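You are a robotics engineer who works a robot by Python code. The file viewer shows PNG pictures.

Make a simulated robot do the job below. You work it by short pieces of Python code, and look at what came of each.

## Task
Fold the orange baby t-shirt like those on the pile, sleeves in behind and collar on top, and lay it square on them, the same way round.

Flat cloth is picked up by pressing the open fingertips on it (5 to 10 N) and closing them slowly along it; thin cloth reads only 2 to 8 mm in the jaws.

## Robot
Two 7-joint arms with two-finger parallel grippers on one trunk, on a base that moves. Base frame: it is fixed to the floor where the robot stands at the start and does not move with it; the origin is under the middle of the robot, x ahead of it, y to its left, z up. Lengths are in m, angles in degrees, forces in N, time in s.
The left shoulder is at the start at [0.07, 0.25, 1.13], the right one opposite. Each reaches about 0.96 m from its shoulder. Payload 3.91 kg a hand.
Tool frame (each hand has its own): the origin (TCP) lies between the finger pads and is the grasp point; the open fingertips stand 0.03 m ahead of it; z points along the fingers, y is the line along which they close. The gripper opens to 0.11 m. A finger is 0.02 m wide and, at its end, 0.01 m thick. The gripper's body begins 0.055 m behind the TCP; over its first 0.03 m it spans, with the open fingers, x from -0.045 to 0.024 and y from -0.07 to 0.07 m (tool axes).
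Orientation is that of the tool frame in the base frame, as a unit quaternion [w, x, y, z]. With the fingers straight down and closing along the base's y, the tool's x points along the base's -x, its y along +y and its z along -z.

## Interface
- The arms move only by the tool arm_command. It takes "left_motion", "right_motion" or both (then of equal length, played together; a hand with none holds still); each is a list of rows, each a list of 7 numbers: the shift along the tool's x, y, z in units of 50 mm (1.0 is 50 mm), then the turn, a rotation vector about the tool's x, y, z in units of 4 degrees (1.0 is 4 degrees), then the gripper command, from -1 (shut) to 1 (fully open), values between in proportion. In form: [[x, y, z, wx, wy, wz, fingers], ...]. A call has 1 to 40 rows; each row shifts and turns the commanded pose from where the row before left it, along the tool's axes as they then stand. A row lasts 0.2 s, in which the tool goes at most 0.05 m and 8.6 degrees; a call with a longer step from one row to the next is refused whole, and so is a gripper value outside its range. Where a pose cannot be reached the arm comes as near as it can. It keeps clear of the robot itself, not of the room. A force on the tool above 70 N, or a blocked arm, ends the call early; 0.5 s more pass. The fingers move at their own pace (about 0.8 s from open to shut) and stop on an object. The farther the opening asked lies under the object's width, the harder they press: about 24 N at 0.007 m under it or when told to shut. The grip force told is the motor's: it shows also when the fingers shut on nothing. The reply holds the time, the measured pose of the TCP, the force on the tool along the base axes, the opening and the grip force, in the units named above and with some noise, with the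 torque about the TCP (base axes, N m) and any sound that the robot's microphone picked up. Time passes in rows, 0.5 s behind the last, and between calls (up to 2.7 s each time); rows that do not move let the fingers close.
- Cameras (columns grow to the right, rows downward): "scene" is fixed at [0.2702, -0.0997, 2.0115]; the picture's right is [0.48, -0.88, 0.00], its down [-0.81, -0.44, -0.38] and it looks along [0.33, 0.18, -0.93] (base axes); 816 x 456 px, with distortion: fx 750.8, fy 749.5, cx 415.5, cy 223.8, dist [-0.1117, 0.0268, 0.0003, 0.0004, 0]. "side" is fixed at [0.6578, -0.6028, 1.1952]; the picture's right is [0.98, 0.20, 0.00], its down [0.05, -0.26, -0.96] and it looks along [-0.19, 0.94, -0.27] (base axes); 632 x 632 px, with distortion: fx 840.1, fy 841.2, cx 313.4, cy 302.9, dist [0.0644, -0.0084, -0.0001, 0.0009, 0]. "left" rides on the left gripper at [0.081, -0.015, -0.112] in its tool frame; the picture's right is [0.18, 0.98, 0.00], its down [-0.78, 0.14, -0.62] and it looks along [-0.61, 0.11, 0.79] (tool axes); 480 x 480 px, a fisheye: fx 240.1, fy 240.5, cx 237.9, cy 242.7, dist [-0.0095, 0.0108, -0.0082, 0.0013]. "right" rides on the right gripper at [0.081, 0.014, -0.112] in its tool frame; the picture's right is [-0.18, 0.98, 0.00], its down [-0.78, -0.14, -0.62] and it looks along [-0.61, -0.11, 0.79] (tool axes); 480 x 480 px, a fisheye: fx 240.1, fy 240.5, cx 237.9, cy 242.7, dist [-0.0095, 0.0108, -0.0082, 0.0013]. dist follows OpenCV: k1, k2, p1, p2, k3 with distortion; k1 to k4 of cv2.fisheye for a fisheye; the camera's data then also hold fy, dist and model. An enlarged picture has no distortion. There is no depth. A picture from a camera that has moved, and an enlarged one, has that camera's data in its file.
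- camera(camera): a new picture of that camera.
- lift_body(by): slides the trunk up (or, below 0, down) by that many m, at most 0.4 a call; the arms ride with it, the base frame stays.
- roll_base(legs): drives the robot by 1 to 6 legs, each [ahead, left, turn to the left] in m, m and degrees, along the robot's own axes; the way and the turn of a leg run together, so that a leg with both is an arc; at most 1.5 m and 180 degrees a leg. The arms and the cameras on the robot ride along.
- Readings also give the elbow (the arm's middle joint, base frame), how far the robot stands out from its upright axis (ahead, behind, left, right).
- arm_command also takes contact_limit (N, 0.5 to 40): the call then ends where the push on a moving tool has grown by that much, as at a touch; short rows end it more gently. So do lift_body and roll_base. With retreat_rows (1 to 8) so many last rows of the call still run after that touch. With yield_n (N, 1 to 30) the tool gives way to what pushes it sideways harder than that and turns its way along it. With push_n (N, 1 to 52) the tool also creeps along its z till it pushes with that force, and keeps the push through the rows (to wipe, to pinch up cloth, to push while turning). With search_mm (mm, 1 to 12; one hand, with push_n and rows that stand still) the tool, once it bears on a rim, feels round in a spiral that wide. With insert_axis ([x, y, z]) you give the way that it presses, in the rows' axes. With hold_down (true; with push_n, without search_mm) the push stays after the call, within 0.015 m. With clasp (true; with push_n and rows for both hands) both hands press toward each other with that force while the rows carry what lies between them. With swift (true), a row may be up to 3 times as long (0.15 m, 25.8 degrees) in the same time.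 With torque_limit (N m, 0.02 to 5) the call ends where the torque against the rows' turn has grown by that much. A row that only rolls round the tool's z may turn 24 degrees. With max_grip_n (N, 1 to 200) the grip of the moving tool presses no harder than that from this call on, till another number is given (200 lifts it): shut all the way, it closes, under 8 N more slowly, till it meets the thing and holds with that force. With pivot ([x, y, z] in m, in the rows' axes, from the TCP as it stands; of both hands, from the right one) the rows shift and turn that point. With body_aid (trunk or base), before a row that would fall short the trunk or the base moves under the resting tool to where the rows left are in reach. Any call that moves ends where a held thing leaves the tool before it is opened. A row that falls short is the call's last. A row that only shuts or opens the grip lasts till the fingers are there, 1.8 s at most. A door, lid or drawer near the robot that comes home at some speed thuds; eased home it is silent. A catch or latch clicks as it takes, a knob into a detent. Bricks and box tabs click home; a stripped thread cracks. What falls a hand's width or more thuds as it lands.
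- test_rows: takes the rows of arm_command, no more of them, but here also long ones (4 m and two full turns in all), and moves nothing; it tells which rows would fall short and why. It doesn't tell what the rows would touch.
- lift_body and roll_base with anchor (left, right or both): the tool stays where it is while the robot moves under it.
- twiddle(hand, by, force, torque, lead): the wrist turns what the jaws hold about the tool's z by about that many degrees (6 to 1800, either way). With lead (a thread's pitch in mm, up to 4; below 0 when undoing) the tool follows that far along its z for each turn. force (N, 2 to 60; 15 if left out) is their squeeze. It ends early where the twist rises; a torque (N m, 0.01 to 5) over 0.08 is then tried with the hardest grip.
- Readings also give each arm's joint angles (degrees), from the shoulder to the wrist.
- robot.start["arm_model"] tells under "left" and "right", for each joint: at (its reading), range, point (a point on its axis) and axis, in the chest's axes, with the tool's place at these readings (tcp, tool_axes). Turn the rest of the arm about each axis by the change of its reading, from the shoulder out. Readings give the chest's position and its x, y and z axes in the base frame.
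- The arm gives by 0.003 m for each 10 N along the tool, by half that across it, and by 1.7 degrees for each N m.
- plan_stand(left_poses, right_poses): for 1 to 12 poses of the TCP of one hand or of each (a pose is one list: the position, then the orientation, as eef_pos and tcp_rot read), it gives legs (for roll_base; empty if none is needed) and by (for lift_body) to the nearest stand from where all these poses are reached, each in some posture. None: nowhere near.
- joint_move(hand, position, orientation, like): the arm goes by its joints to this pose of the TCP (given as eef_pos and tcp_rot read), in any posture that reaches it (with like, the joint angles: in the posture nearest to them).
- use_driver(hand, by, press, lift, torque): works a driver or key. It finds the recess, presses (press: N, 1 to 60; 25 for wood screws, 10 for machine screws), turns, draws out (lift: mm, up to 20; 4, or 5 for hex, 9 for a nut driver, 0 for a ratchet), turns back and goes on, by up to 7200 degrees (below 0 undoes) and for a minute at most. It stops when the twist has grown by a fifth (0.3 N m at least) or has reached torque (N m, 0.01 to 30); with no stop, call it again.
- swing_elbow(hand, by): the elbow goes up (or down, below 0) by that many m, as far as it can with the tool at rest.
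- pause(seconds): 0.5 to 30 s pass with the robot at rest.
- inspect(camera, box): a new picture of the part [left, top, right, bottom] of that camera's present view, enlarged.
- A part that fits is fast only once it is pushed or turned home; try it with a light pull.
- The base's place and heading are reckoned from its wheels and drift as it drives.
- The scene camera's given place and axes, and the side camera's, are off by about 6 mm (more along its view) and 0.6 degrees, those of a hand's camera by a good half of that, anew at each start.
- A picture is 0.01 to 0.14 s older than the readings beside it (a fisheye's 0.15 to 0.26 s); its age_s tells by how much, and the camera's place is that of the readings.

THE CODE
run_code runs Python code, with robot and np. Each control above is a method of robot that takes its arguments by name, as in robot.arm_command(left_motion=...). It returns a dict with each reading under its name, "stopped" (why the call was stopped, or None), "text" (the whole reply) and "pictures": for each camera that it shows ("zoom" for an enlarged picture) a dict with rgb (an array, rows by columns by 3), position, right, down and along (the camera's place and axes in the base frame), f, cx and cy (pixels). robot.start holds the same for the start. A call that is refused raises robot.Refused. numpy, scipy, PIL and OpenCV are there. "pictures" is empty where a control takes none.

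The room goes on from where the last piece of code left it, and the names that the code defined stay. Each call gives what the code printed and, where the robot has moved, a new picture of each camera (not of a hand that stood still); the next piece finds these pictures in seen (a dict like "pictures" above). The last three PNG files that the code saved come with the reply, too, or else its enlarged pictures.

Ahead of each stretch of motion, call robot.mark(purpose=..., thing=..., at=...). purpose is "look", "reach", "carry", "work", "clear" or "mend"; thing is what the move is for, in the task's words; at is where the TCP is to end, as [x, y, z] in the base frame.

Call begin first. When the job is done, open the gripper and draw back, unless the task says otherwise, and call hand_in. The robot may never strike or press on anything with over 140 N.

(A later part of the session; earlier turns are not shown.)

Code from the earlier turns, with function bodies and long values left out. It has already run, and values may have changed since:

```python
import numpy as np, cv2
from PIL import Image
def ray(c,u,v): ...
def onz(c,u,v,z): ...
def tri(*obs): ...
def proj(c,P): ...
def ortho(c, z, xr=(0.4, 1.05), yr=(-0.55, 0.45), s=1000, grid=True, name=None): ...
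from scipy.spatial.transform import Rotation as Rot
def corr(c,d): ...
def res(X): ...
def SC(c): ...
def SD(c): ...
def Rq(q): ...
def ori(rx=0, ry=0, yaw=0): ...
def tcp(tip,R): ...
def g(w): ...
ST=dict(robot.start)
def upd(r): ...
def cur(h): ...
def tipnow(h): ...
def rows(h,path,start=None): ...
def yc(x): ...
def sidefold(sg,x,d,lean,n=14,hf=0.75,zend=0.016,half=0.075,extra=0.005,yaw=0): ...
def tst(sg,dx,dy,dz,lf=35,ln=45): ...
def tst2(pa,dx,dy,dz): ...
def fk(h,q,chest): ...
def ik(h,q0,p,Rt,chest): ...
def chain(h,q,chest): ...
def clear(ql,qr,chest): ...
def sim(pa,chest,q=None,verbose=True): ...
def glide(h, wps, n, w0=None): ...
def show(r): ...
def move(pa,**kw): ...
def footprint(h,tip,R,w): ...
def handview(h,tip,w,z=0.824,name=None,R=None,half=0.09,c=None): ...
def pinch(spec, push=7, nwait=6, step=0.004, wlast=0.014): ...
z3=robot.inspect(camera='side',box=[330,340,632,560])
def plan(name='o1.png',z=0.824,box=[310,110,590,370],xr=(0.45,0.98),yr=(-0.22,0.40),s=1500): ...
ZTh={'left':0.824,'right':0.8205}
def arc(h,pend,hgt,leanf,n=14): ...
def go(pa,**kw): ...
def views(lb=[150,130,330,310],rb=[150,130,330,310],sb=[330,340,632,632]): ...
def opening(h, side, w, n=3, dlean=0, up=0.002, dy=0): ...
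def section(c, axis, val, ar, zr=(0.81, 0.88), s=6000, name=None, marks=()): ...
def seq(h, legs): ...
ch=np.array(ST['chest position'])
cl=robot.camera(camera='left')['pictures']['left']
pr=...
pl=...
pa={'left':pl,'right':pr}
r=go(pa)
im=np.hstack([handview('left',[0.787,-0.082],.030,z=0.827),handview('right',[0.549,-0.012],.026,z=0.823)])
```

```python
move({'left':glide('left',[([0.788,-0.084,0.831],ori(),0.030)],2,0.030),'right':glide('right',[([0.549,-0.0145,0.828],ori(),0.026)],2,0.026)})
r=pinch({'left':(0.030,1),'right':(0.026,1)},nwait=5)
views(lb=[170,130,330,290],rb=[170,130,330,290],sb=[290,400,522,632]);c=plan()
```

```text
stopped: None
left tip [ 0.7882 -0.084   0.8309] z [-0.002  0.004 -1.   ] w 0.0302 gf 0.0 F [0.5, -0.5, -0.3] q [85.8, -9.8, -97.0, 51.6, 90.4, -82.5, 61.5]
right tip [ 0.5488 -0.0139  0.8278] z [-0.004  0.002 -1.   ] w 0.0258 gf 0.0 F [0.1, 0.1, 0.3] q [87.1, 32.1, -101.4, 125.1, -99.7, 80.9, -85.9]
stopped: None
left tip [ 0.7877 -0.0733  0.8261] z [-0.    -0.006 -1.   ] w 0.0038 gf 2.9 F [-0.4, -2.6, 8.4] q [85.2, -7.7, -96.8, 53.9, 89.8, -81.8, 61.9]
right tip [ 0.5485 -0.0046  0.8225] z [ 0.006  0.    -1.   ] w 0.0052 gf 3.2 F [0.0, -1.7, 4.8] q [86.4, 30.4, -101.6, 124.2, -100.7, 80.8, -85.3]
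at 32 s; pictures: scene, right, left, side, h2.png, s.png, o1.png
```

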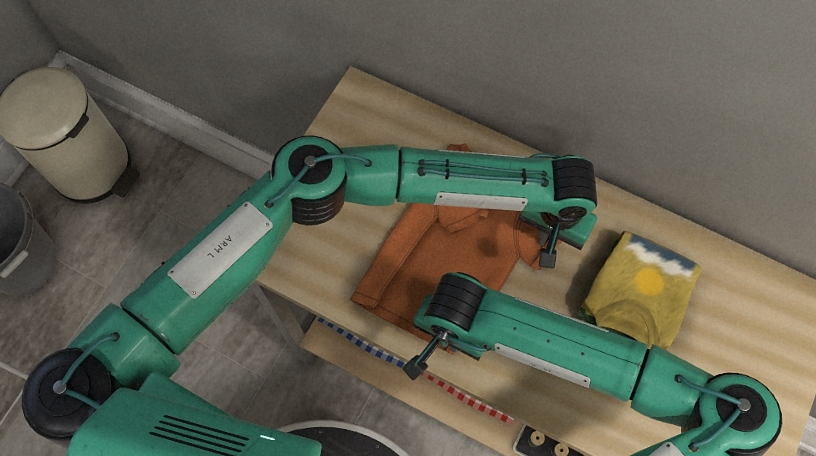

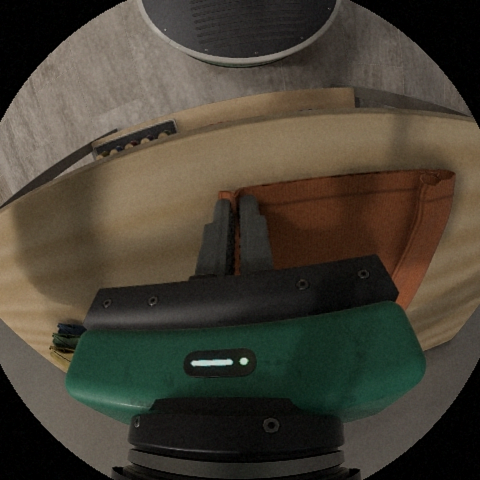

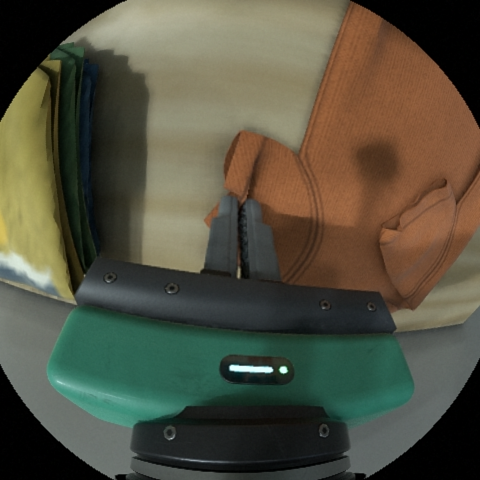

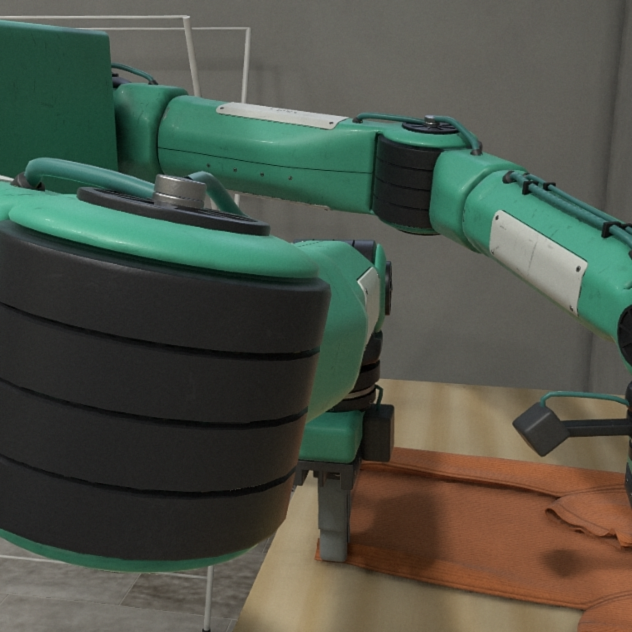

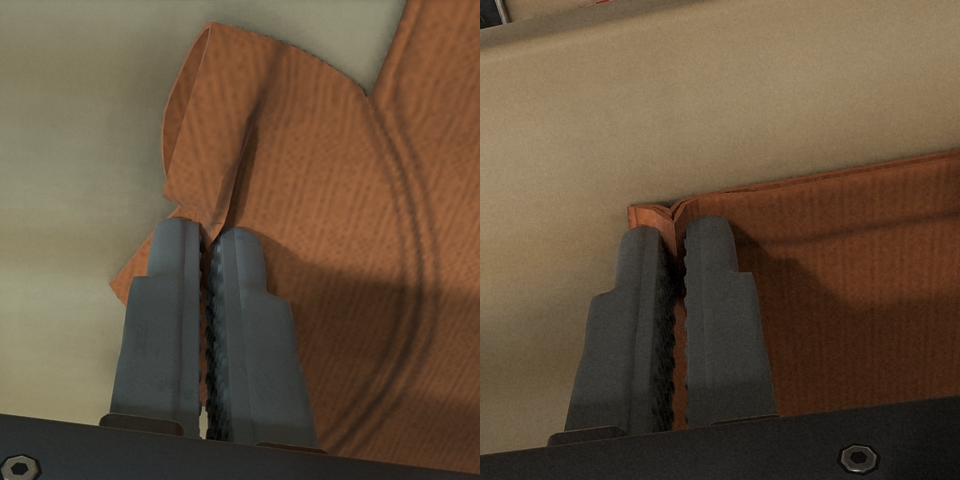

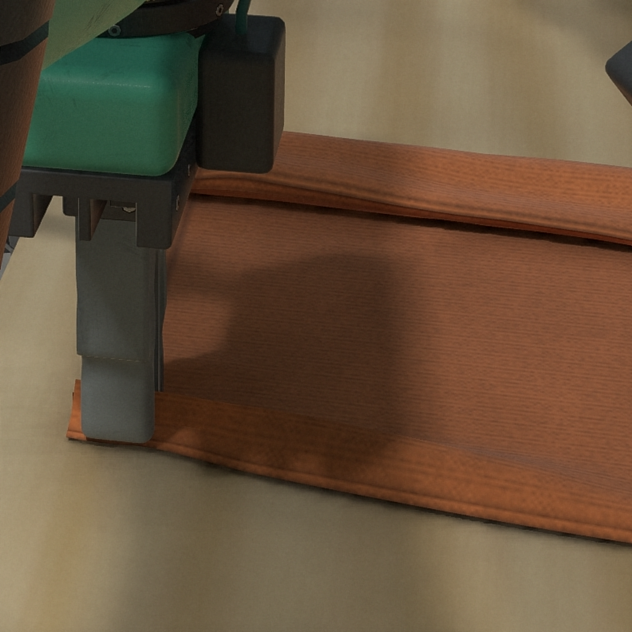

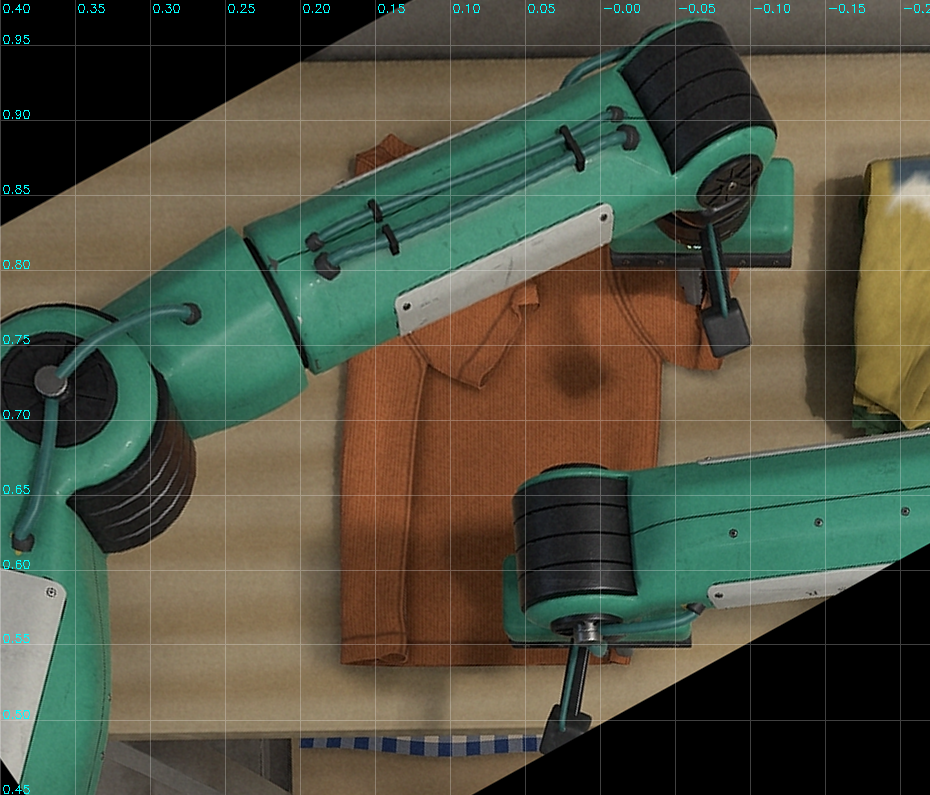

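```python
pa={'left':arc('left',[0.787,0.102,ZTh['left']+0.024],0.064,lambda u:ori(rx=-45*u)),
    'right':glide('right',[([0.550,0.004,0.845],ori(rx=-4),0),([0.551,0.022,0.857],ori(rx=-15),0),([0.550,0.041,0.852],ori(rx=-29),0),([0.549,0.050,0.840],ori(rx=-38),0)],14,0)}
robot.mark(purpose='work',thing='orange t-shirt: fold right side and sleeve in',at=tcp(*pa['left'][-1][:2]).tolist())
r=go(pa)
views();c=plan()
```

```text
[(0.063, 0.0), (0.067, 0.0), (0.073, 0.0), (0.08, 0.0), (0.08, 0.0), (0.078, 0.0), (0.078, 0.0), (0.079, 0.0), (0.08, 0.0), (0.082, 0.0), (0.085, 0.0), (0.087, 0.0), (0.089, 0.0), (0.09, 0.0)] {'left': [68.0, 33.0, -76.0, 83.0, 106.0, -58.0, 38.0], 'right': [91.0, -1.0, -109.0, 101.0, -85.0, 108.0, -78.0]}
every row is in reach
stopped: None
left tip [0.7868 0.103  0.8458] z [ 0.0034 -0.7017 -0.7125] w 0.0023 gf 24.3 F [0.1, -0.3, 0.0] q [69.0, 33.8, -76.3, 84.9, 105.0, -57.7, 39.8]
right tip [0.5495 0.0504 0.8377] z [-0.0082 -0.616  -0.7877] w 0.0049 gf 3.1 F [-0.1, -0.1, 0.4] q [98.5, -3.2, -115.5, 101.8, -78.6, 100.1, -78.9]
at 35 s; pictures: scene, right, left, side, h2.png, s.png, o1.png
```

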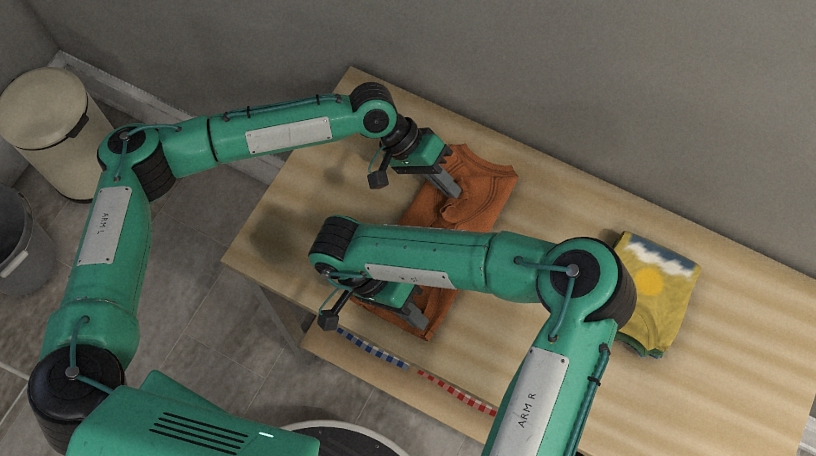

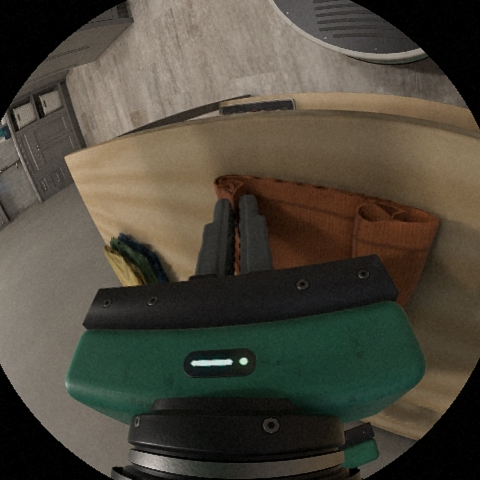

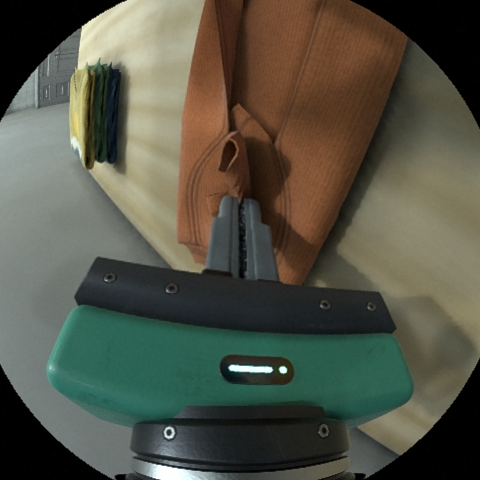

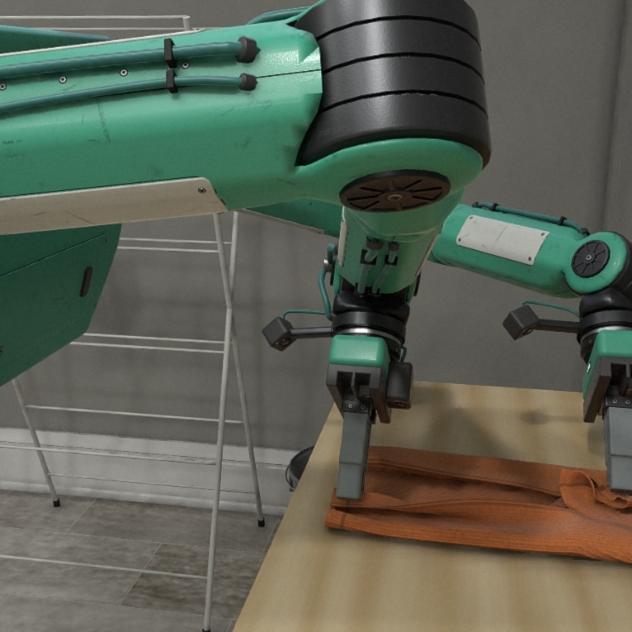

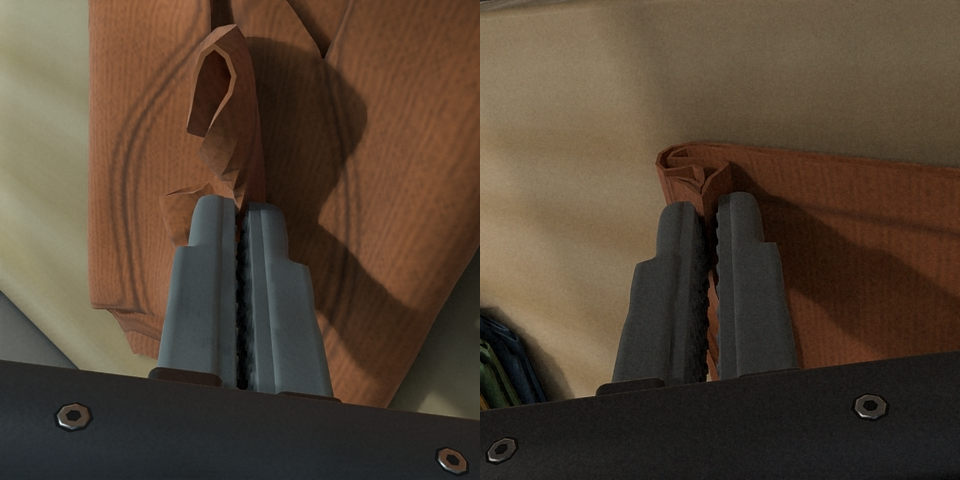

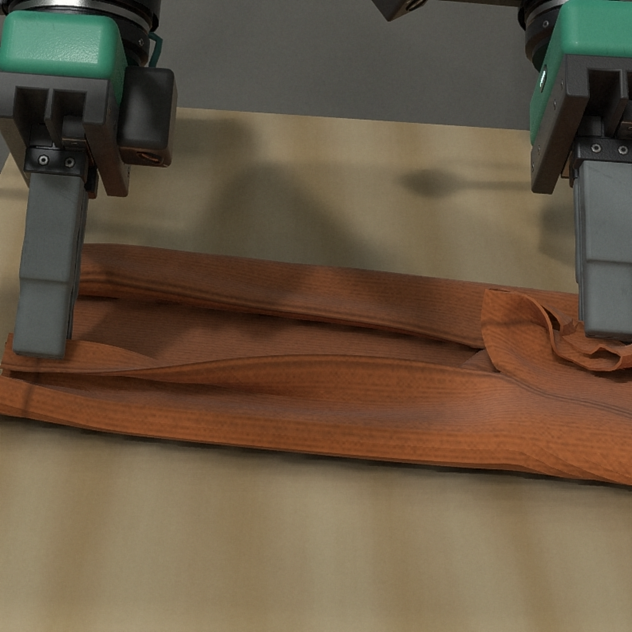

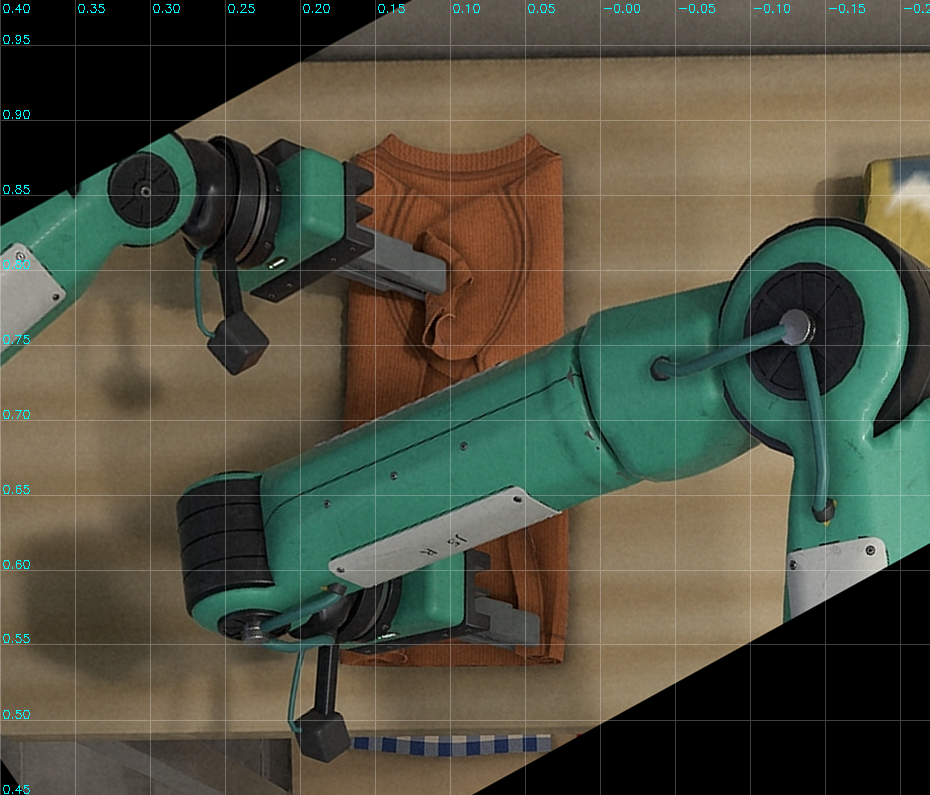

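```python
pa={'left':opening('left',-1,0.046,4,25,0.002,0.010),'right':opening('right',-1,0.034,4,22,0.003,0.006)}
robot.mark(purpose='clear',thing='orange t-shirt: let go of the right side',at=tcp(*pa['left'][-1][:2]).tolist())
r=go(pa)
views();c=plan()
for h in('left','right'):
    print(h,[tipnow(h)+s*cur(h)[1].apply([0,ST[h+'_width']/2,0]) for s in(1,-1)])
```

```text
[(0.088, 0.0), (0.089, 0.0), (0.089, 0.0), (0.089, 0.0)] {'left': [81.0, 25.0, -87.0, 82.0, 93.0, -72.0, 56.0], 'right': [98.0, 11.0, -110.0, 114.0, -86.0, 86.0, -80.0]}
every row is in reach
stopped: None
left tip [0.7866 0.0921 0.8546] z [ 0.0082 -0.3311 -0.9435] w 0.0458 gf 0.1 F [0.2, -0.3, 0.3] q [81.6, 25.1, -87.1, 83.5, 92.5, -71.7, 56.7]
right tip [0.5493 0.0418 0.8443] z [-0.0059 -0.2735 -0.9619] w 0.0339 gf 0.0 F [0.1, -0.2, 0.2] q [98.5, 11.4, -109.8, 114.2, -86.5, 85.7, -79.4]
left [array([0.7866, 0.1137, 0.847 ]), array([0.7867, 0.0705, 0.8622])]
right [array([0.5493, 0.0581, 0.8397]), array([0.5493, 0.0255, 0.849 ])]
at 37 s; pictures: scene, right, left, side, h2.png, s.png, o1.png
```

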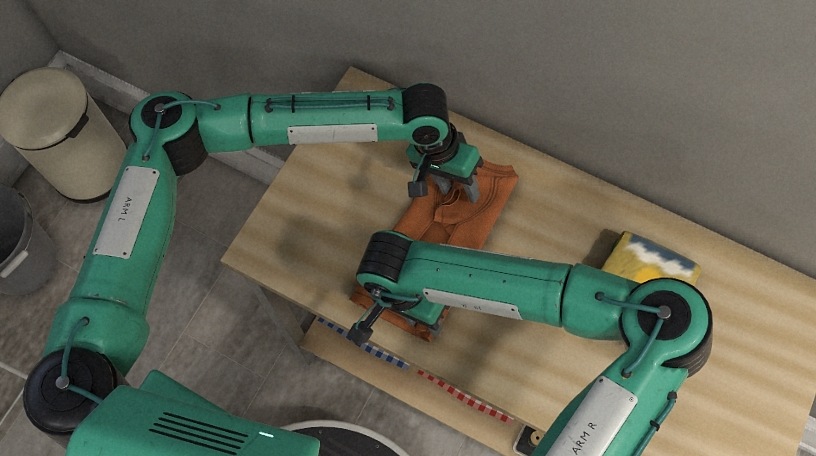

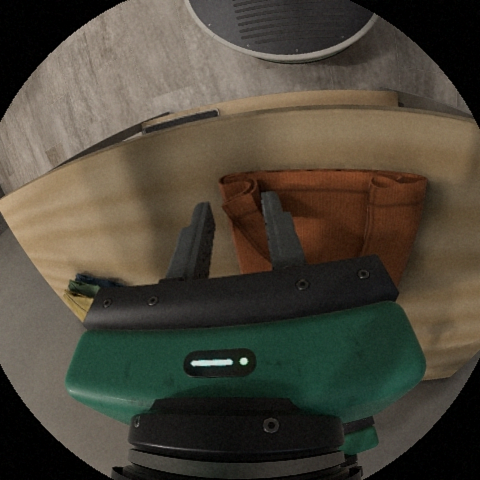

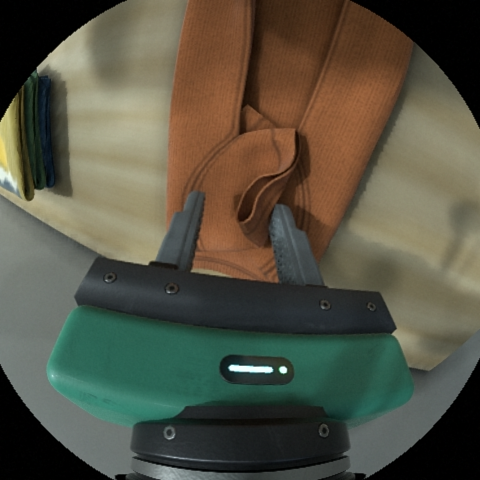

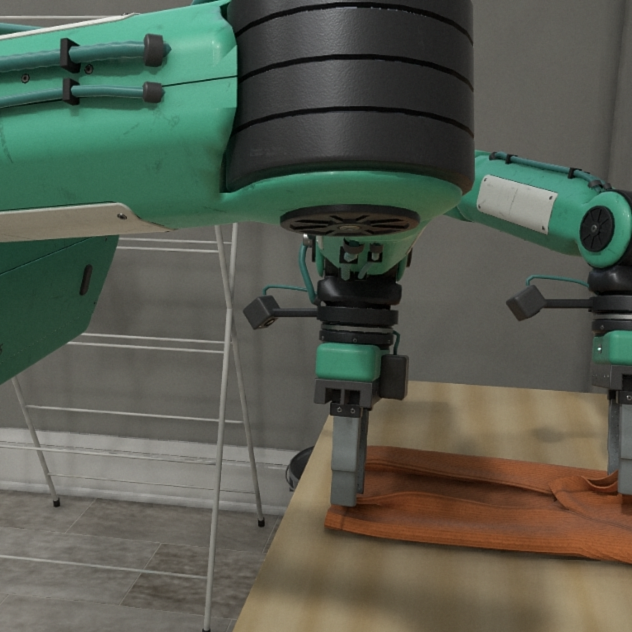

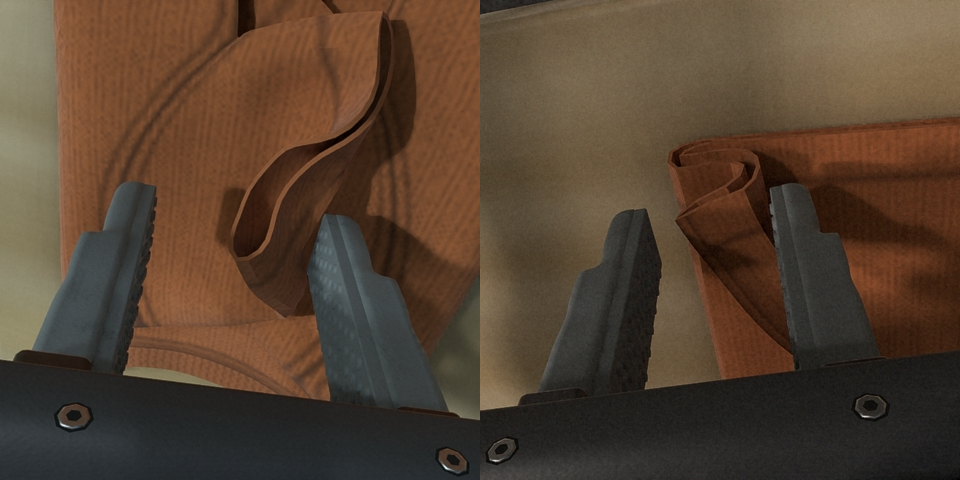

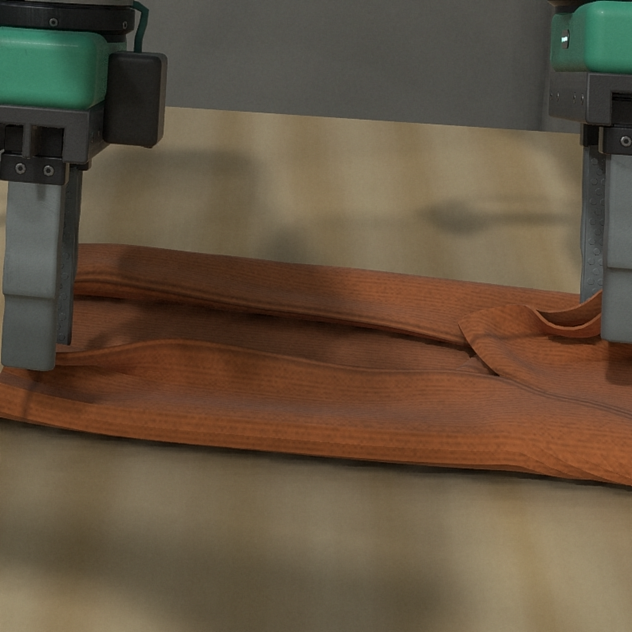

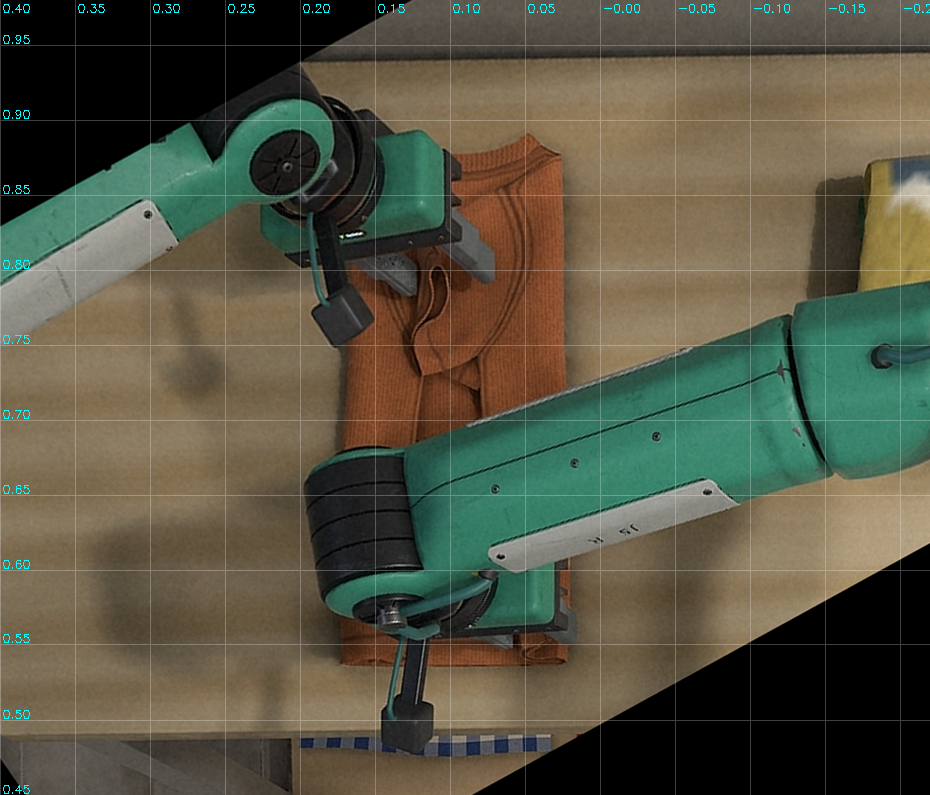

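```python
zr_=robot.inspect(camera='right',box=[190,150,290,250])['pictures']['zoom']
section(zr_,'x',0.533,(0.0,0.10),zr=(0.81,0.87),name='o1.png',s=8000)
za=SC(robot.inspect(camera='scene',box=[400,310,460,350])['pictures']['zoom']);Image.fromarray(za['rgb']).save('a.png')
zc=SD(robot.inspect(camera='side',box=[310,450,430,570])['pictures']['zoom']);Image.fromarray(zc['rgb']).save('b.png')
```

```text
at 37 s; pictures: o1.png, a.png, b.png
```

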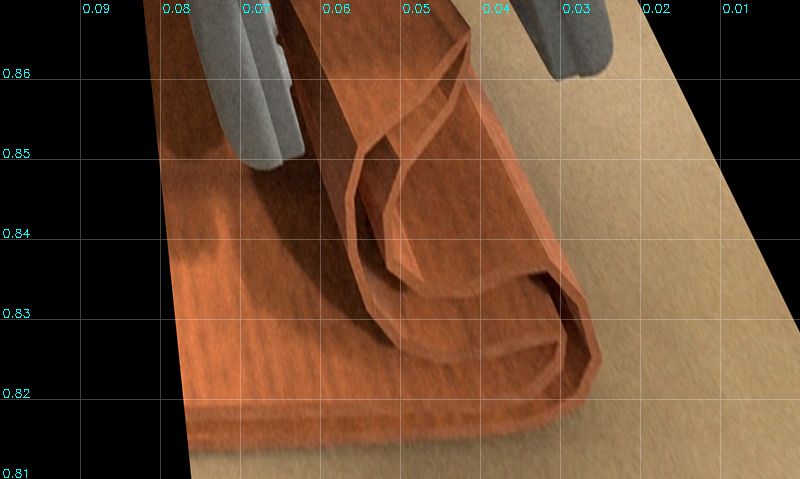

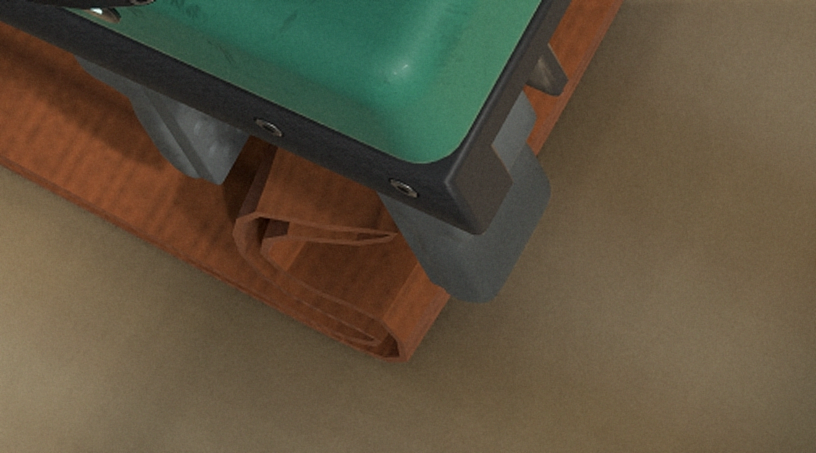

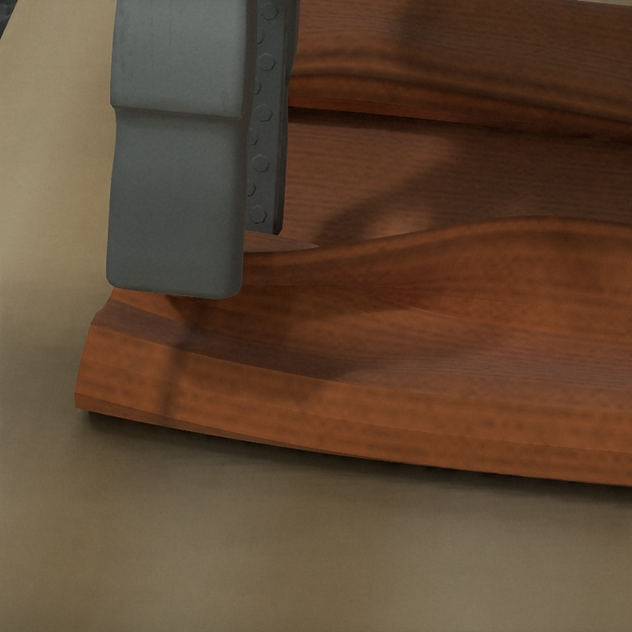

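```python
pa={'left':seq('left',[([0.789,0.095,0.8435],ori(rx=0),0.046,3),([0.789,0.175,0.842],ori(rx=0),0.036,7),([0.795,0.195,0.885],ori(yaw=-12),0.030,3)]),
    'right':seq('right',[([0.548,0.040,0.840],ori(rx=0),0.034,3),([0.548,0.062,0.8365],ori(rx=0),0.026,3),([0.548,0.095,0.835],ori(rx=0),0.018,4),([0.56,0.095,0.885],ori(yaw=-12),0.030,3)])}
robot.mark(purpose='work',thing='orange t-shirt: smooth the right sleeve and hem edge flat',at=tcp(*pa['left'][-1][:2]).tolist())
r=go(pa)
views(lb=[60,60,330,330],rb=[130,110,350,330],sb=[310,400,632,632]);c=plan()
```

```text
[(0.091, 0.0), (0.093, 0.0), (0.094, 0.0), (0.096, 0.0), (0.097, 0.0), (0.098, 0.0), (0.099, 0.0), (0.1, 0.0), (0.1, 0.0), (0.101, 0.0), (0.1, 0.0), (0.101, 0.0), (0.103, 0.0)] {'left': [90.0, 28.0, -94.0, 83.0, 90.0, -86.0, 43.0], 'right': [98.0, 15.0, -102.0, 114.0, -87.0, 78.0, -70.0]}
every row is in reach
stopped: None
left tip [0.7948 0.1953 0.8841] z [-0.007  -0.0093 -0.9999] w 0.029 gf 0.1 F [-0.2, 0.1, -0.4] q [89.7, 28.2, -93.2, 83.4, 90.5, -86.4, 43.2]
right tip [0.56   0.0947 0.8841] z [-0.0026 -0.0058 -1.    ] w 0.0299 gf 0.0 F [0.0, 0.0, -0.1] q [98.1, 14.8, -101.9, 114.6, -86.8, 78.2, -69.6]
at 40 s; pictures: scene, right, left, side, h2.png, s.png, o1.png
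```

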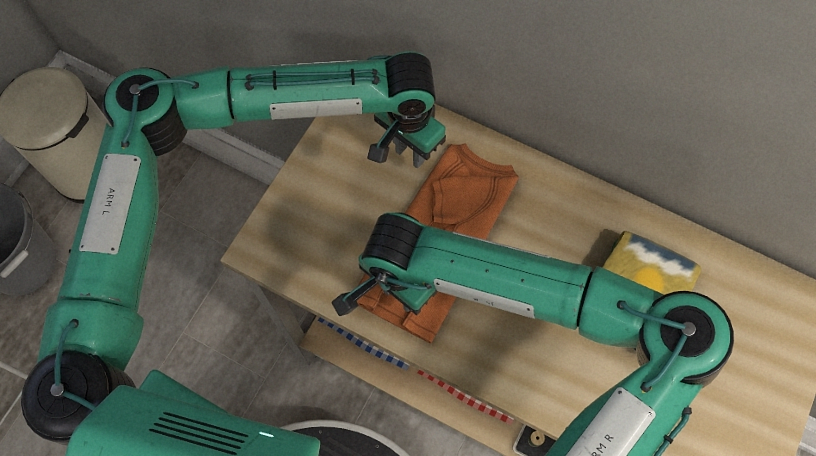

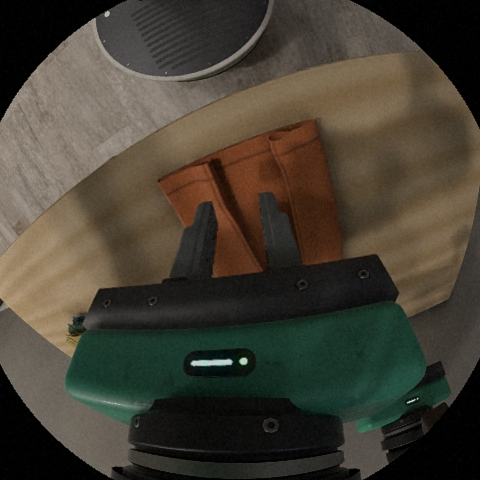

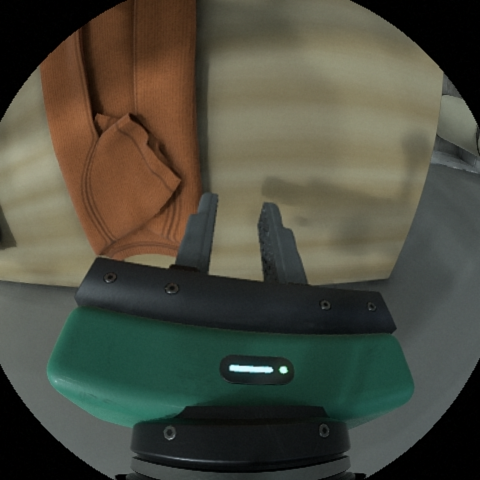

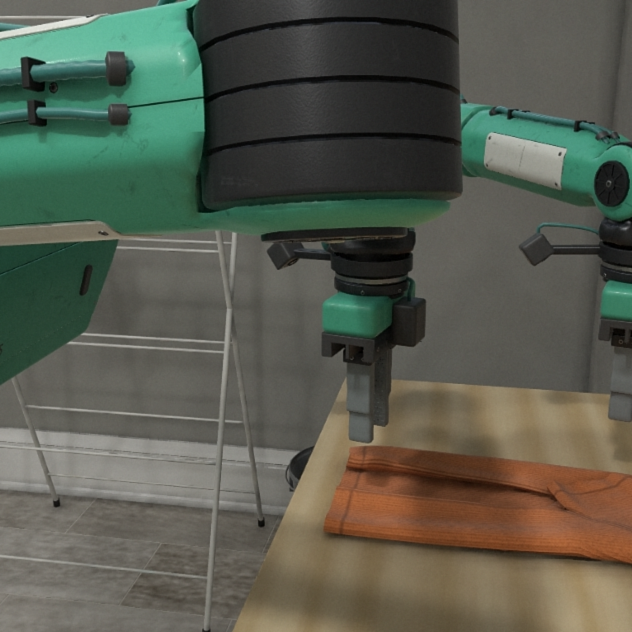

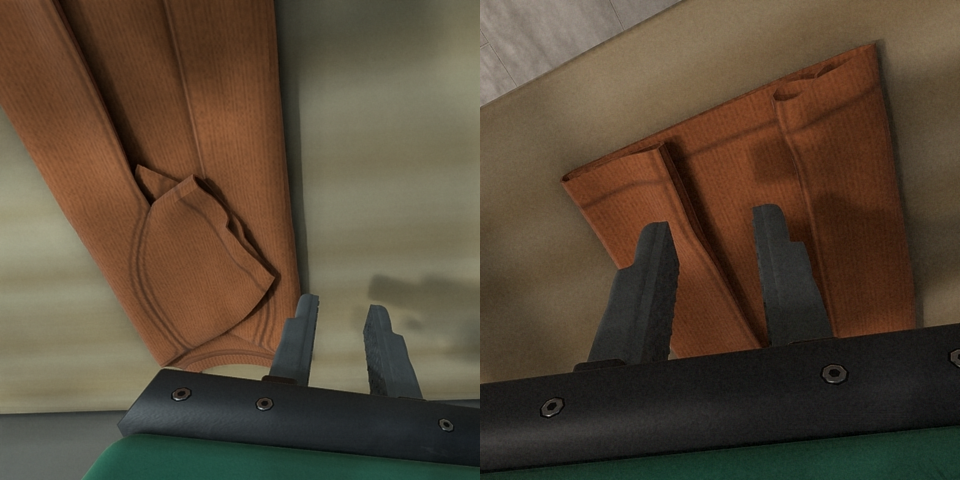

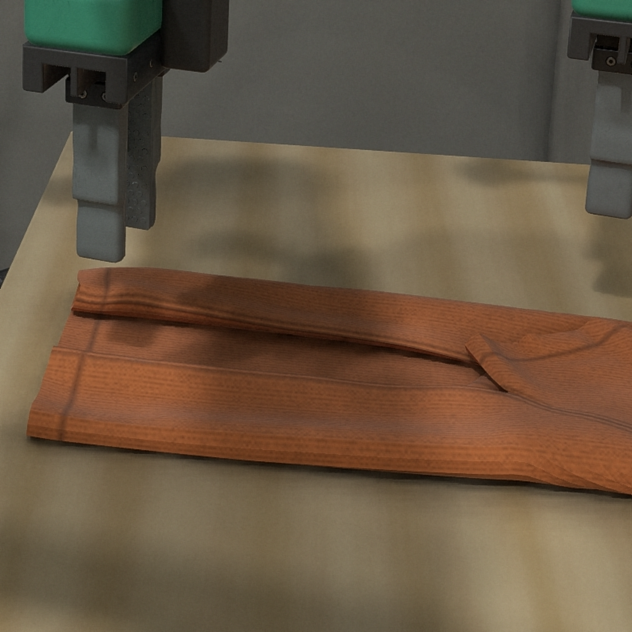

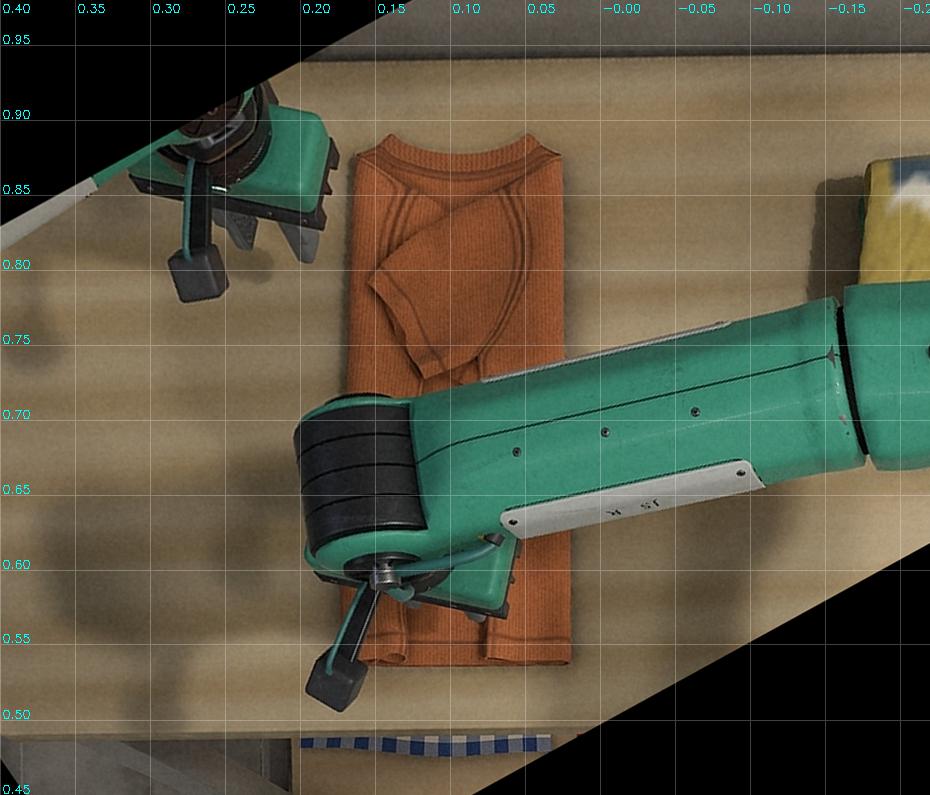

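```python
ch=np.array(ST['chest position']);print(ch,ST['clock'],tipnow('left'),tipnow('right'))
def halfpose(h,x,z,ry,phi=13,yl=0.152,yr=0.039):
    return ([x,yl if h=='left' else yr,z],ori(rx=-phi if h=='left' else phi,ry=ry,yaw=-90),0.03)
for dz in(0,0.06):
  for ryend in (30,40):
    pa={h:[halfpose(h,0.853,0.85,0),halfpose(h,0.853,0.828,0),halfpose(h,0.80,0.90,8),halfpose(h,0.70,0.93,ryend/2),halfpose(h,0.61,0.90,ryend*.8),halfpose(h,0.575,0.85,ryend),halfpose(h,0.52,0.85,10),halfpose(h,0.70,0.83,-15)] for h in('left','right')}
    print(dz,ryend);sim(pa,ch+[0,0,dz]);print(tst2(pa,0,0,dz))
cl=robot.camera(camera='left')['pictures']['left']
ortho(cl,0.830,(0.70,0.92),(-0.02,0.22),3000,name='o2.png')
c=plan('o1.png',z=0.828,box=[420,130,540,230],xr=(0.76,0.96),yr=(-0.02,0.22),s=3000)
```

```text
[0.1371 0.0691 1.1315] 40.0 [0.7948 0.1953 0.8841] [0.56   0.0947 0.8841]
0 30
[(0.026, 0.0), (0.026, 0.0), (0.025, 0.0), (0.024, 0.0), (0.02, 0.0), (0.017, 0.0), (0.025, 0.0), (0.024, 0.0)] {'left': [73.0, 30.0, -79.0, 90.0, 95.0, -89.0, -34.0], 'right': [78.0, 24.0, -87.0, 87.0, -81.0, 83.0, -31.0]}
every row is in reach
0 40
[(0.026, 0.0), (0.026, 0.0), (0.025, 0.0), (0.022, 0.0), (0.016, 0.0), (0.011, 0.0), (0.025, 0.0), (0.024, 0.0)] {'left': [71.0, 30.0, -77.0, 90.0, 94.0, -90.0, -34.0], 'right': [77.0, 24.0, -85.0, 87.0, -83.0, 85.0, -31.0]}
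every row is in reach
0.06 30
[(0.026, 0.0), (0.026, 0.0), (0.025, 0.0), (0.024, 0.0), (0.02, 0.0), (0.017, 0.0), (0.025, 0.0), (0.024, 0.0)] {'left': [67.0, 29.0, -80.0, 87.0, 90.0, -86.0, -37.0], 'right': [72.0, 23.0, -87.0, 84.0, -86.0, 81.0, -33.0]}
every row is in reach
0.06 40
[(0.026, 0.0), (0.026, 0.0), (0.025, 0.0), (0.022, 0.0), (0.016, 0.0), (0.011, 0.0), (0.025, 0.0), (0.024, 0.0)] {'left': [66.0, 29.0, -78.0, 87.0, 89.0, -87.0, -37.0], 'right': [71.0, 23.0, -85.0, 84.0, -87.0, 82.0, -33.0]}
every row is in reach
at 40 s; pictures: scene, side, o2.png, o1.png
```

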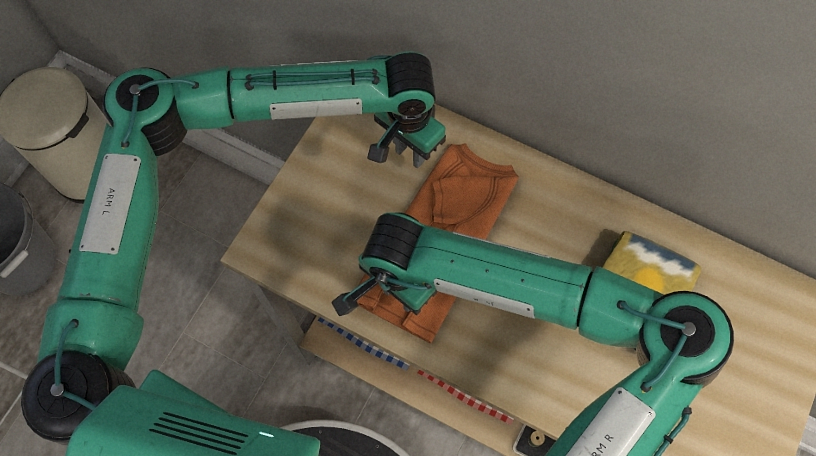

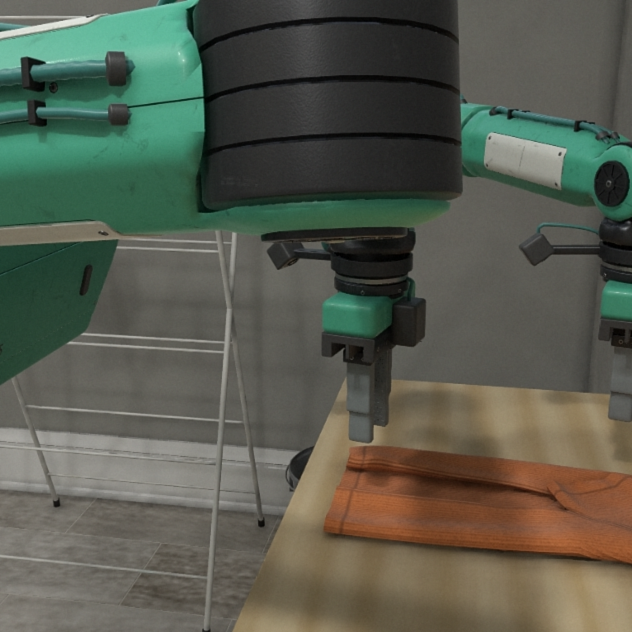

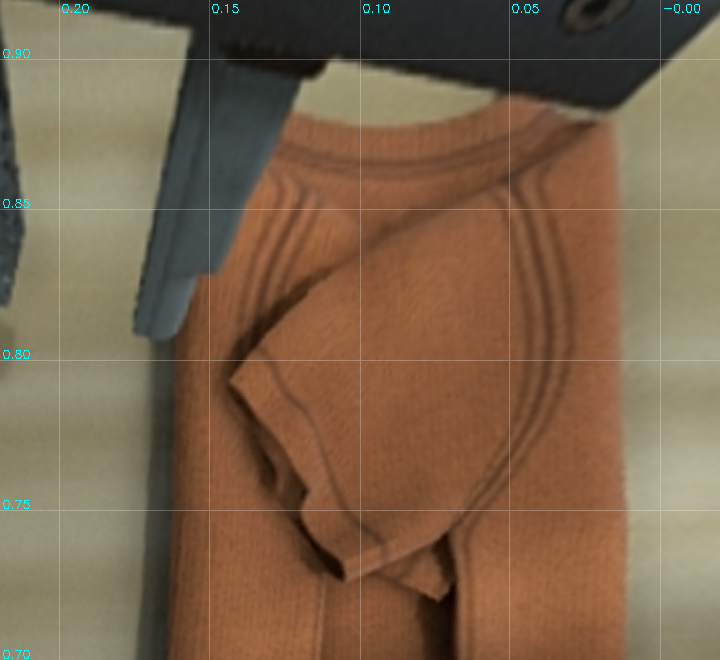

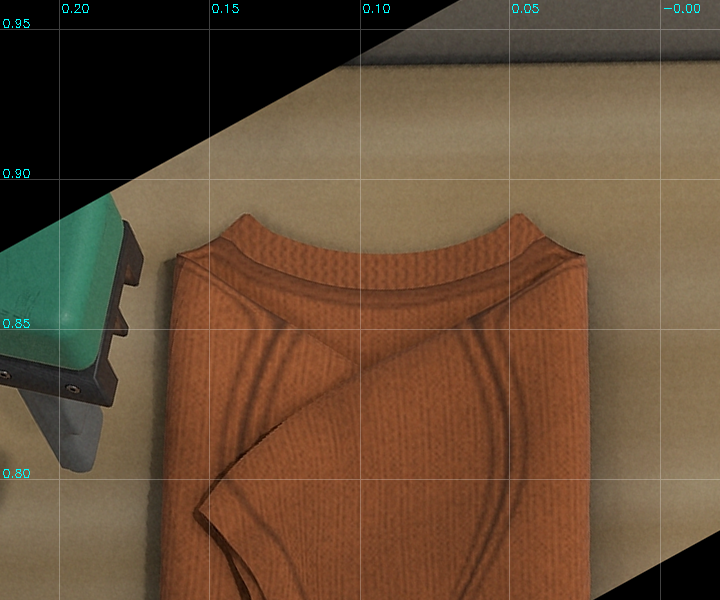

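```python
def o2(h,ry=0,phi=15):
    return Rot.from_euler('y',-ry,degrees=True)*ori(rx=-phi if h=='left' else phi,yaw=-90)
SL=np.array([0.857,0.147,0.848]);SR=np.array([0.849,0.038,0.845])
pa={'left':glide('left',[([0.83,0.185,0.885],ori(rx=-11,yaw=-65),0.032),(SL,o2('left'),0.032)],14),
    'right':glide('right',[([0.70,0.04,0.895],ori(rx=10,yaw=-45),0.032),([0.82,0.03,0.875],ori(rx=15,yaw=-84),0.032),(SR,o2('right'),0.032)],14)}
robot.mark(purpose='reach',thing='orange t-shirt, both shoulders',at=tcp(*pa['left'][-1][:2]).tolist())
r=go(pa)
cl=robot.camera(camera='left')['pictures']['left'];cr=robot.camera(camera='right')['pictures']['right']
im=np.hstack([handview('left',SL,.032,z=0.831,c=cl,half=0.07),handview('right',SR,.032,z=0.828,c=cr,half=0.07)]);Image.fromarray(im).save('h.png')
```

```text
[(0.102, 0.0), (0.104, 0.0), (0.097, 0.0), (0.082, 0.0), (0.073, 0.0), (0.07, 0.0), (0.073, 0.0), (0.081, 0.0), (0.081, 0.0), (0.069, 0.0), (0.063, 0.0), (0.058, 0.0), (0.044, 0.0), (0.032, 0.0)] {'left': [82.0, 22.0, -87.0, 66.0, 94.0, -77.0, -47.0], 'right': [88.0, 17.0, -99.0, 65.0, -77.0, 70.0, -44.0]}
every row is in reach
stopped: None
left tip [0.8579 0.1474 0.8478] z [ 0.0032 -0.2553 -0.9669] w 0.0319 gf 0.1 F [-0.2, 0.0, -0.4] q [82.4, 22.3, -86.8, 67.4, 93.8, -77.0, -46.3]
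right tip [0.8495 0.0396 0.8458] z [-0.0004  0.2607 -0.9654] w 0.0331 gf 0.1 F [0.2, -0.1, -0.1] q [88.7, 17.0, -98.9, 66.3, -77.1, 69.6, -43.8]
at 44 s; pictures: scene, right, left, side, h.png
```

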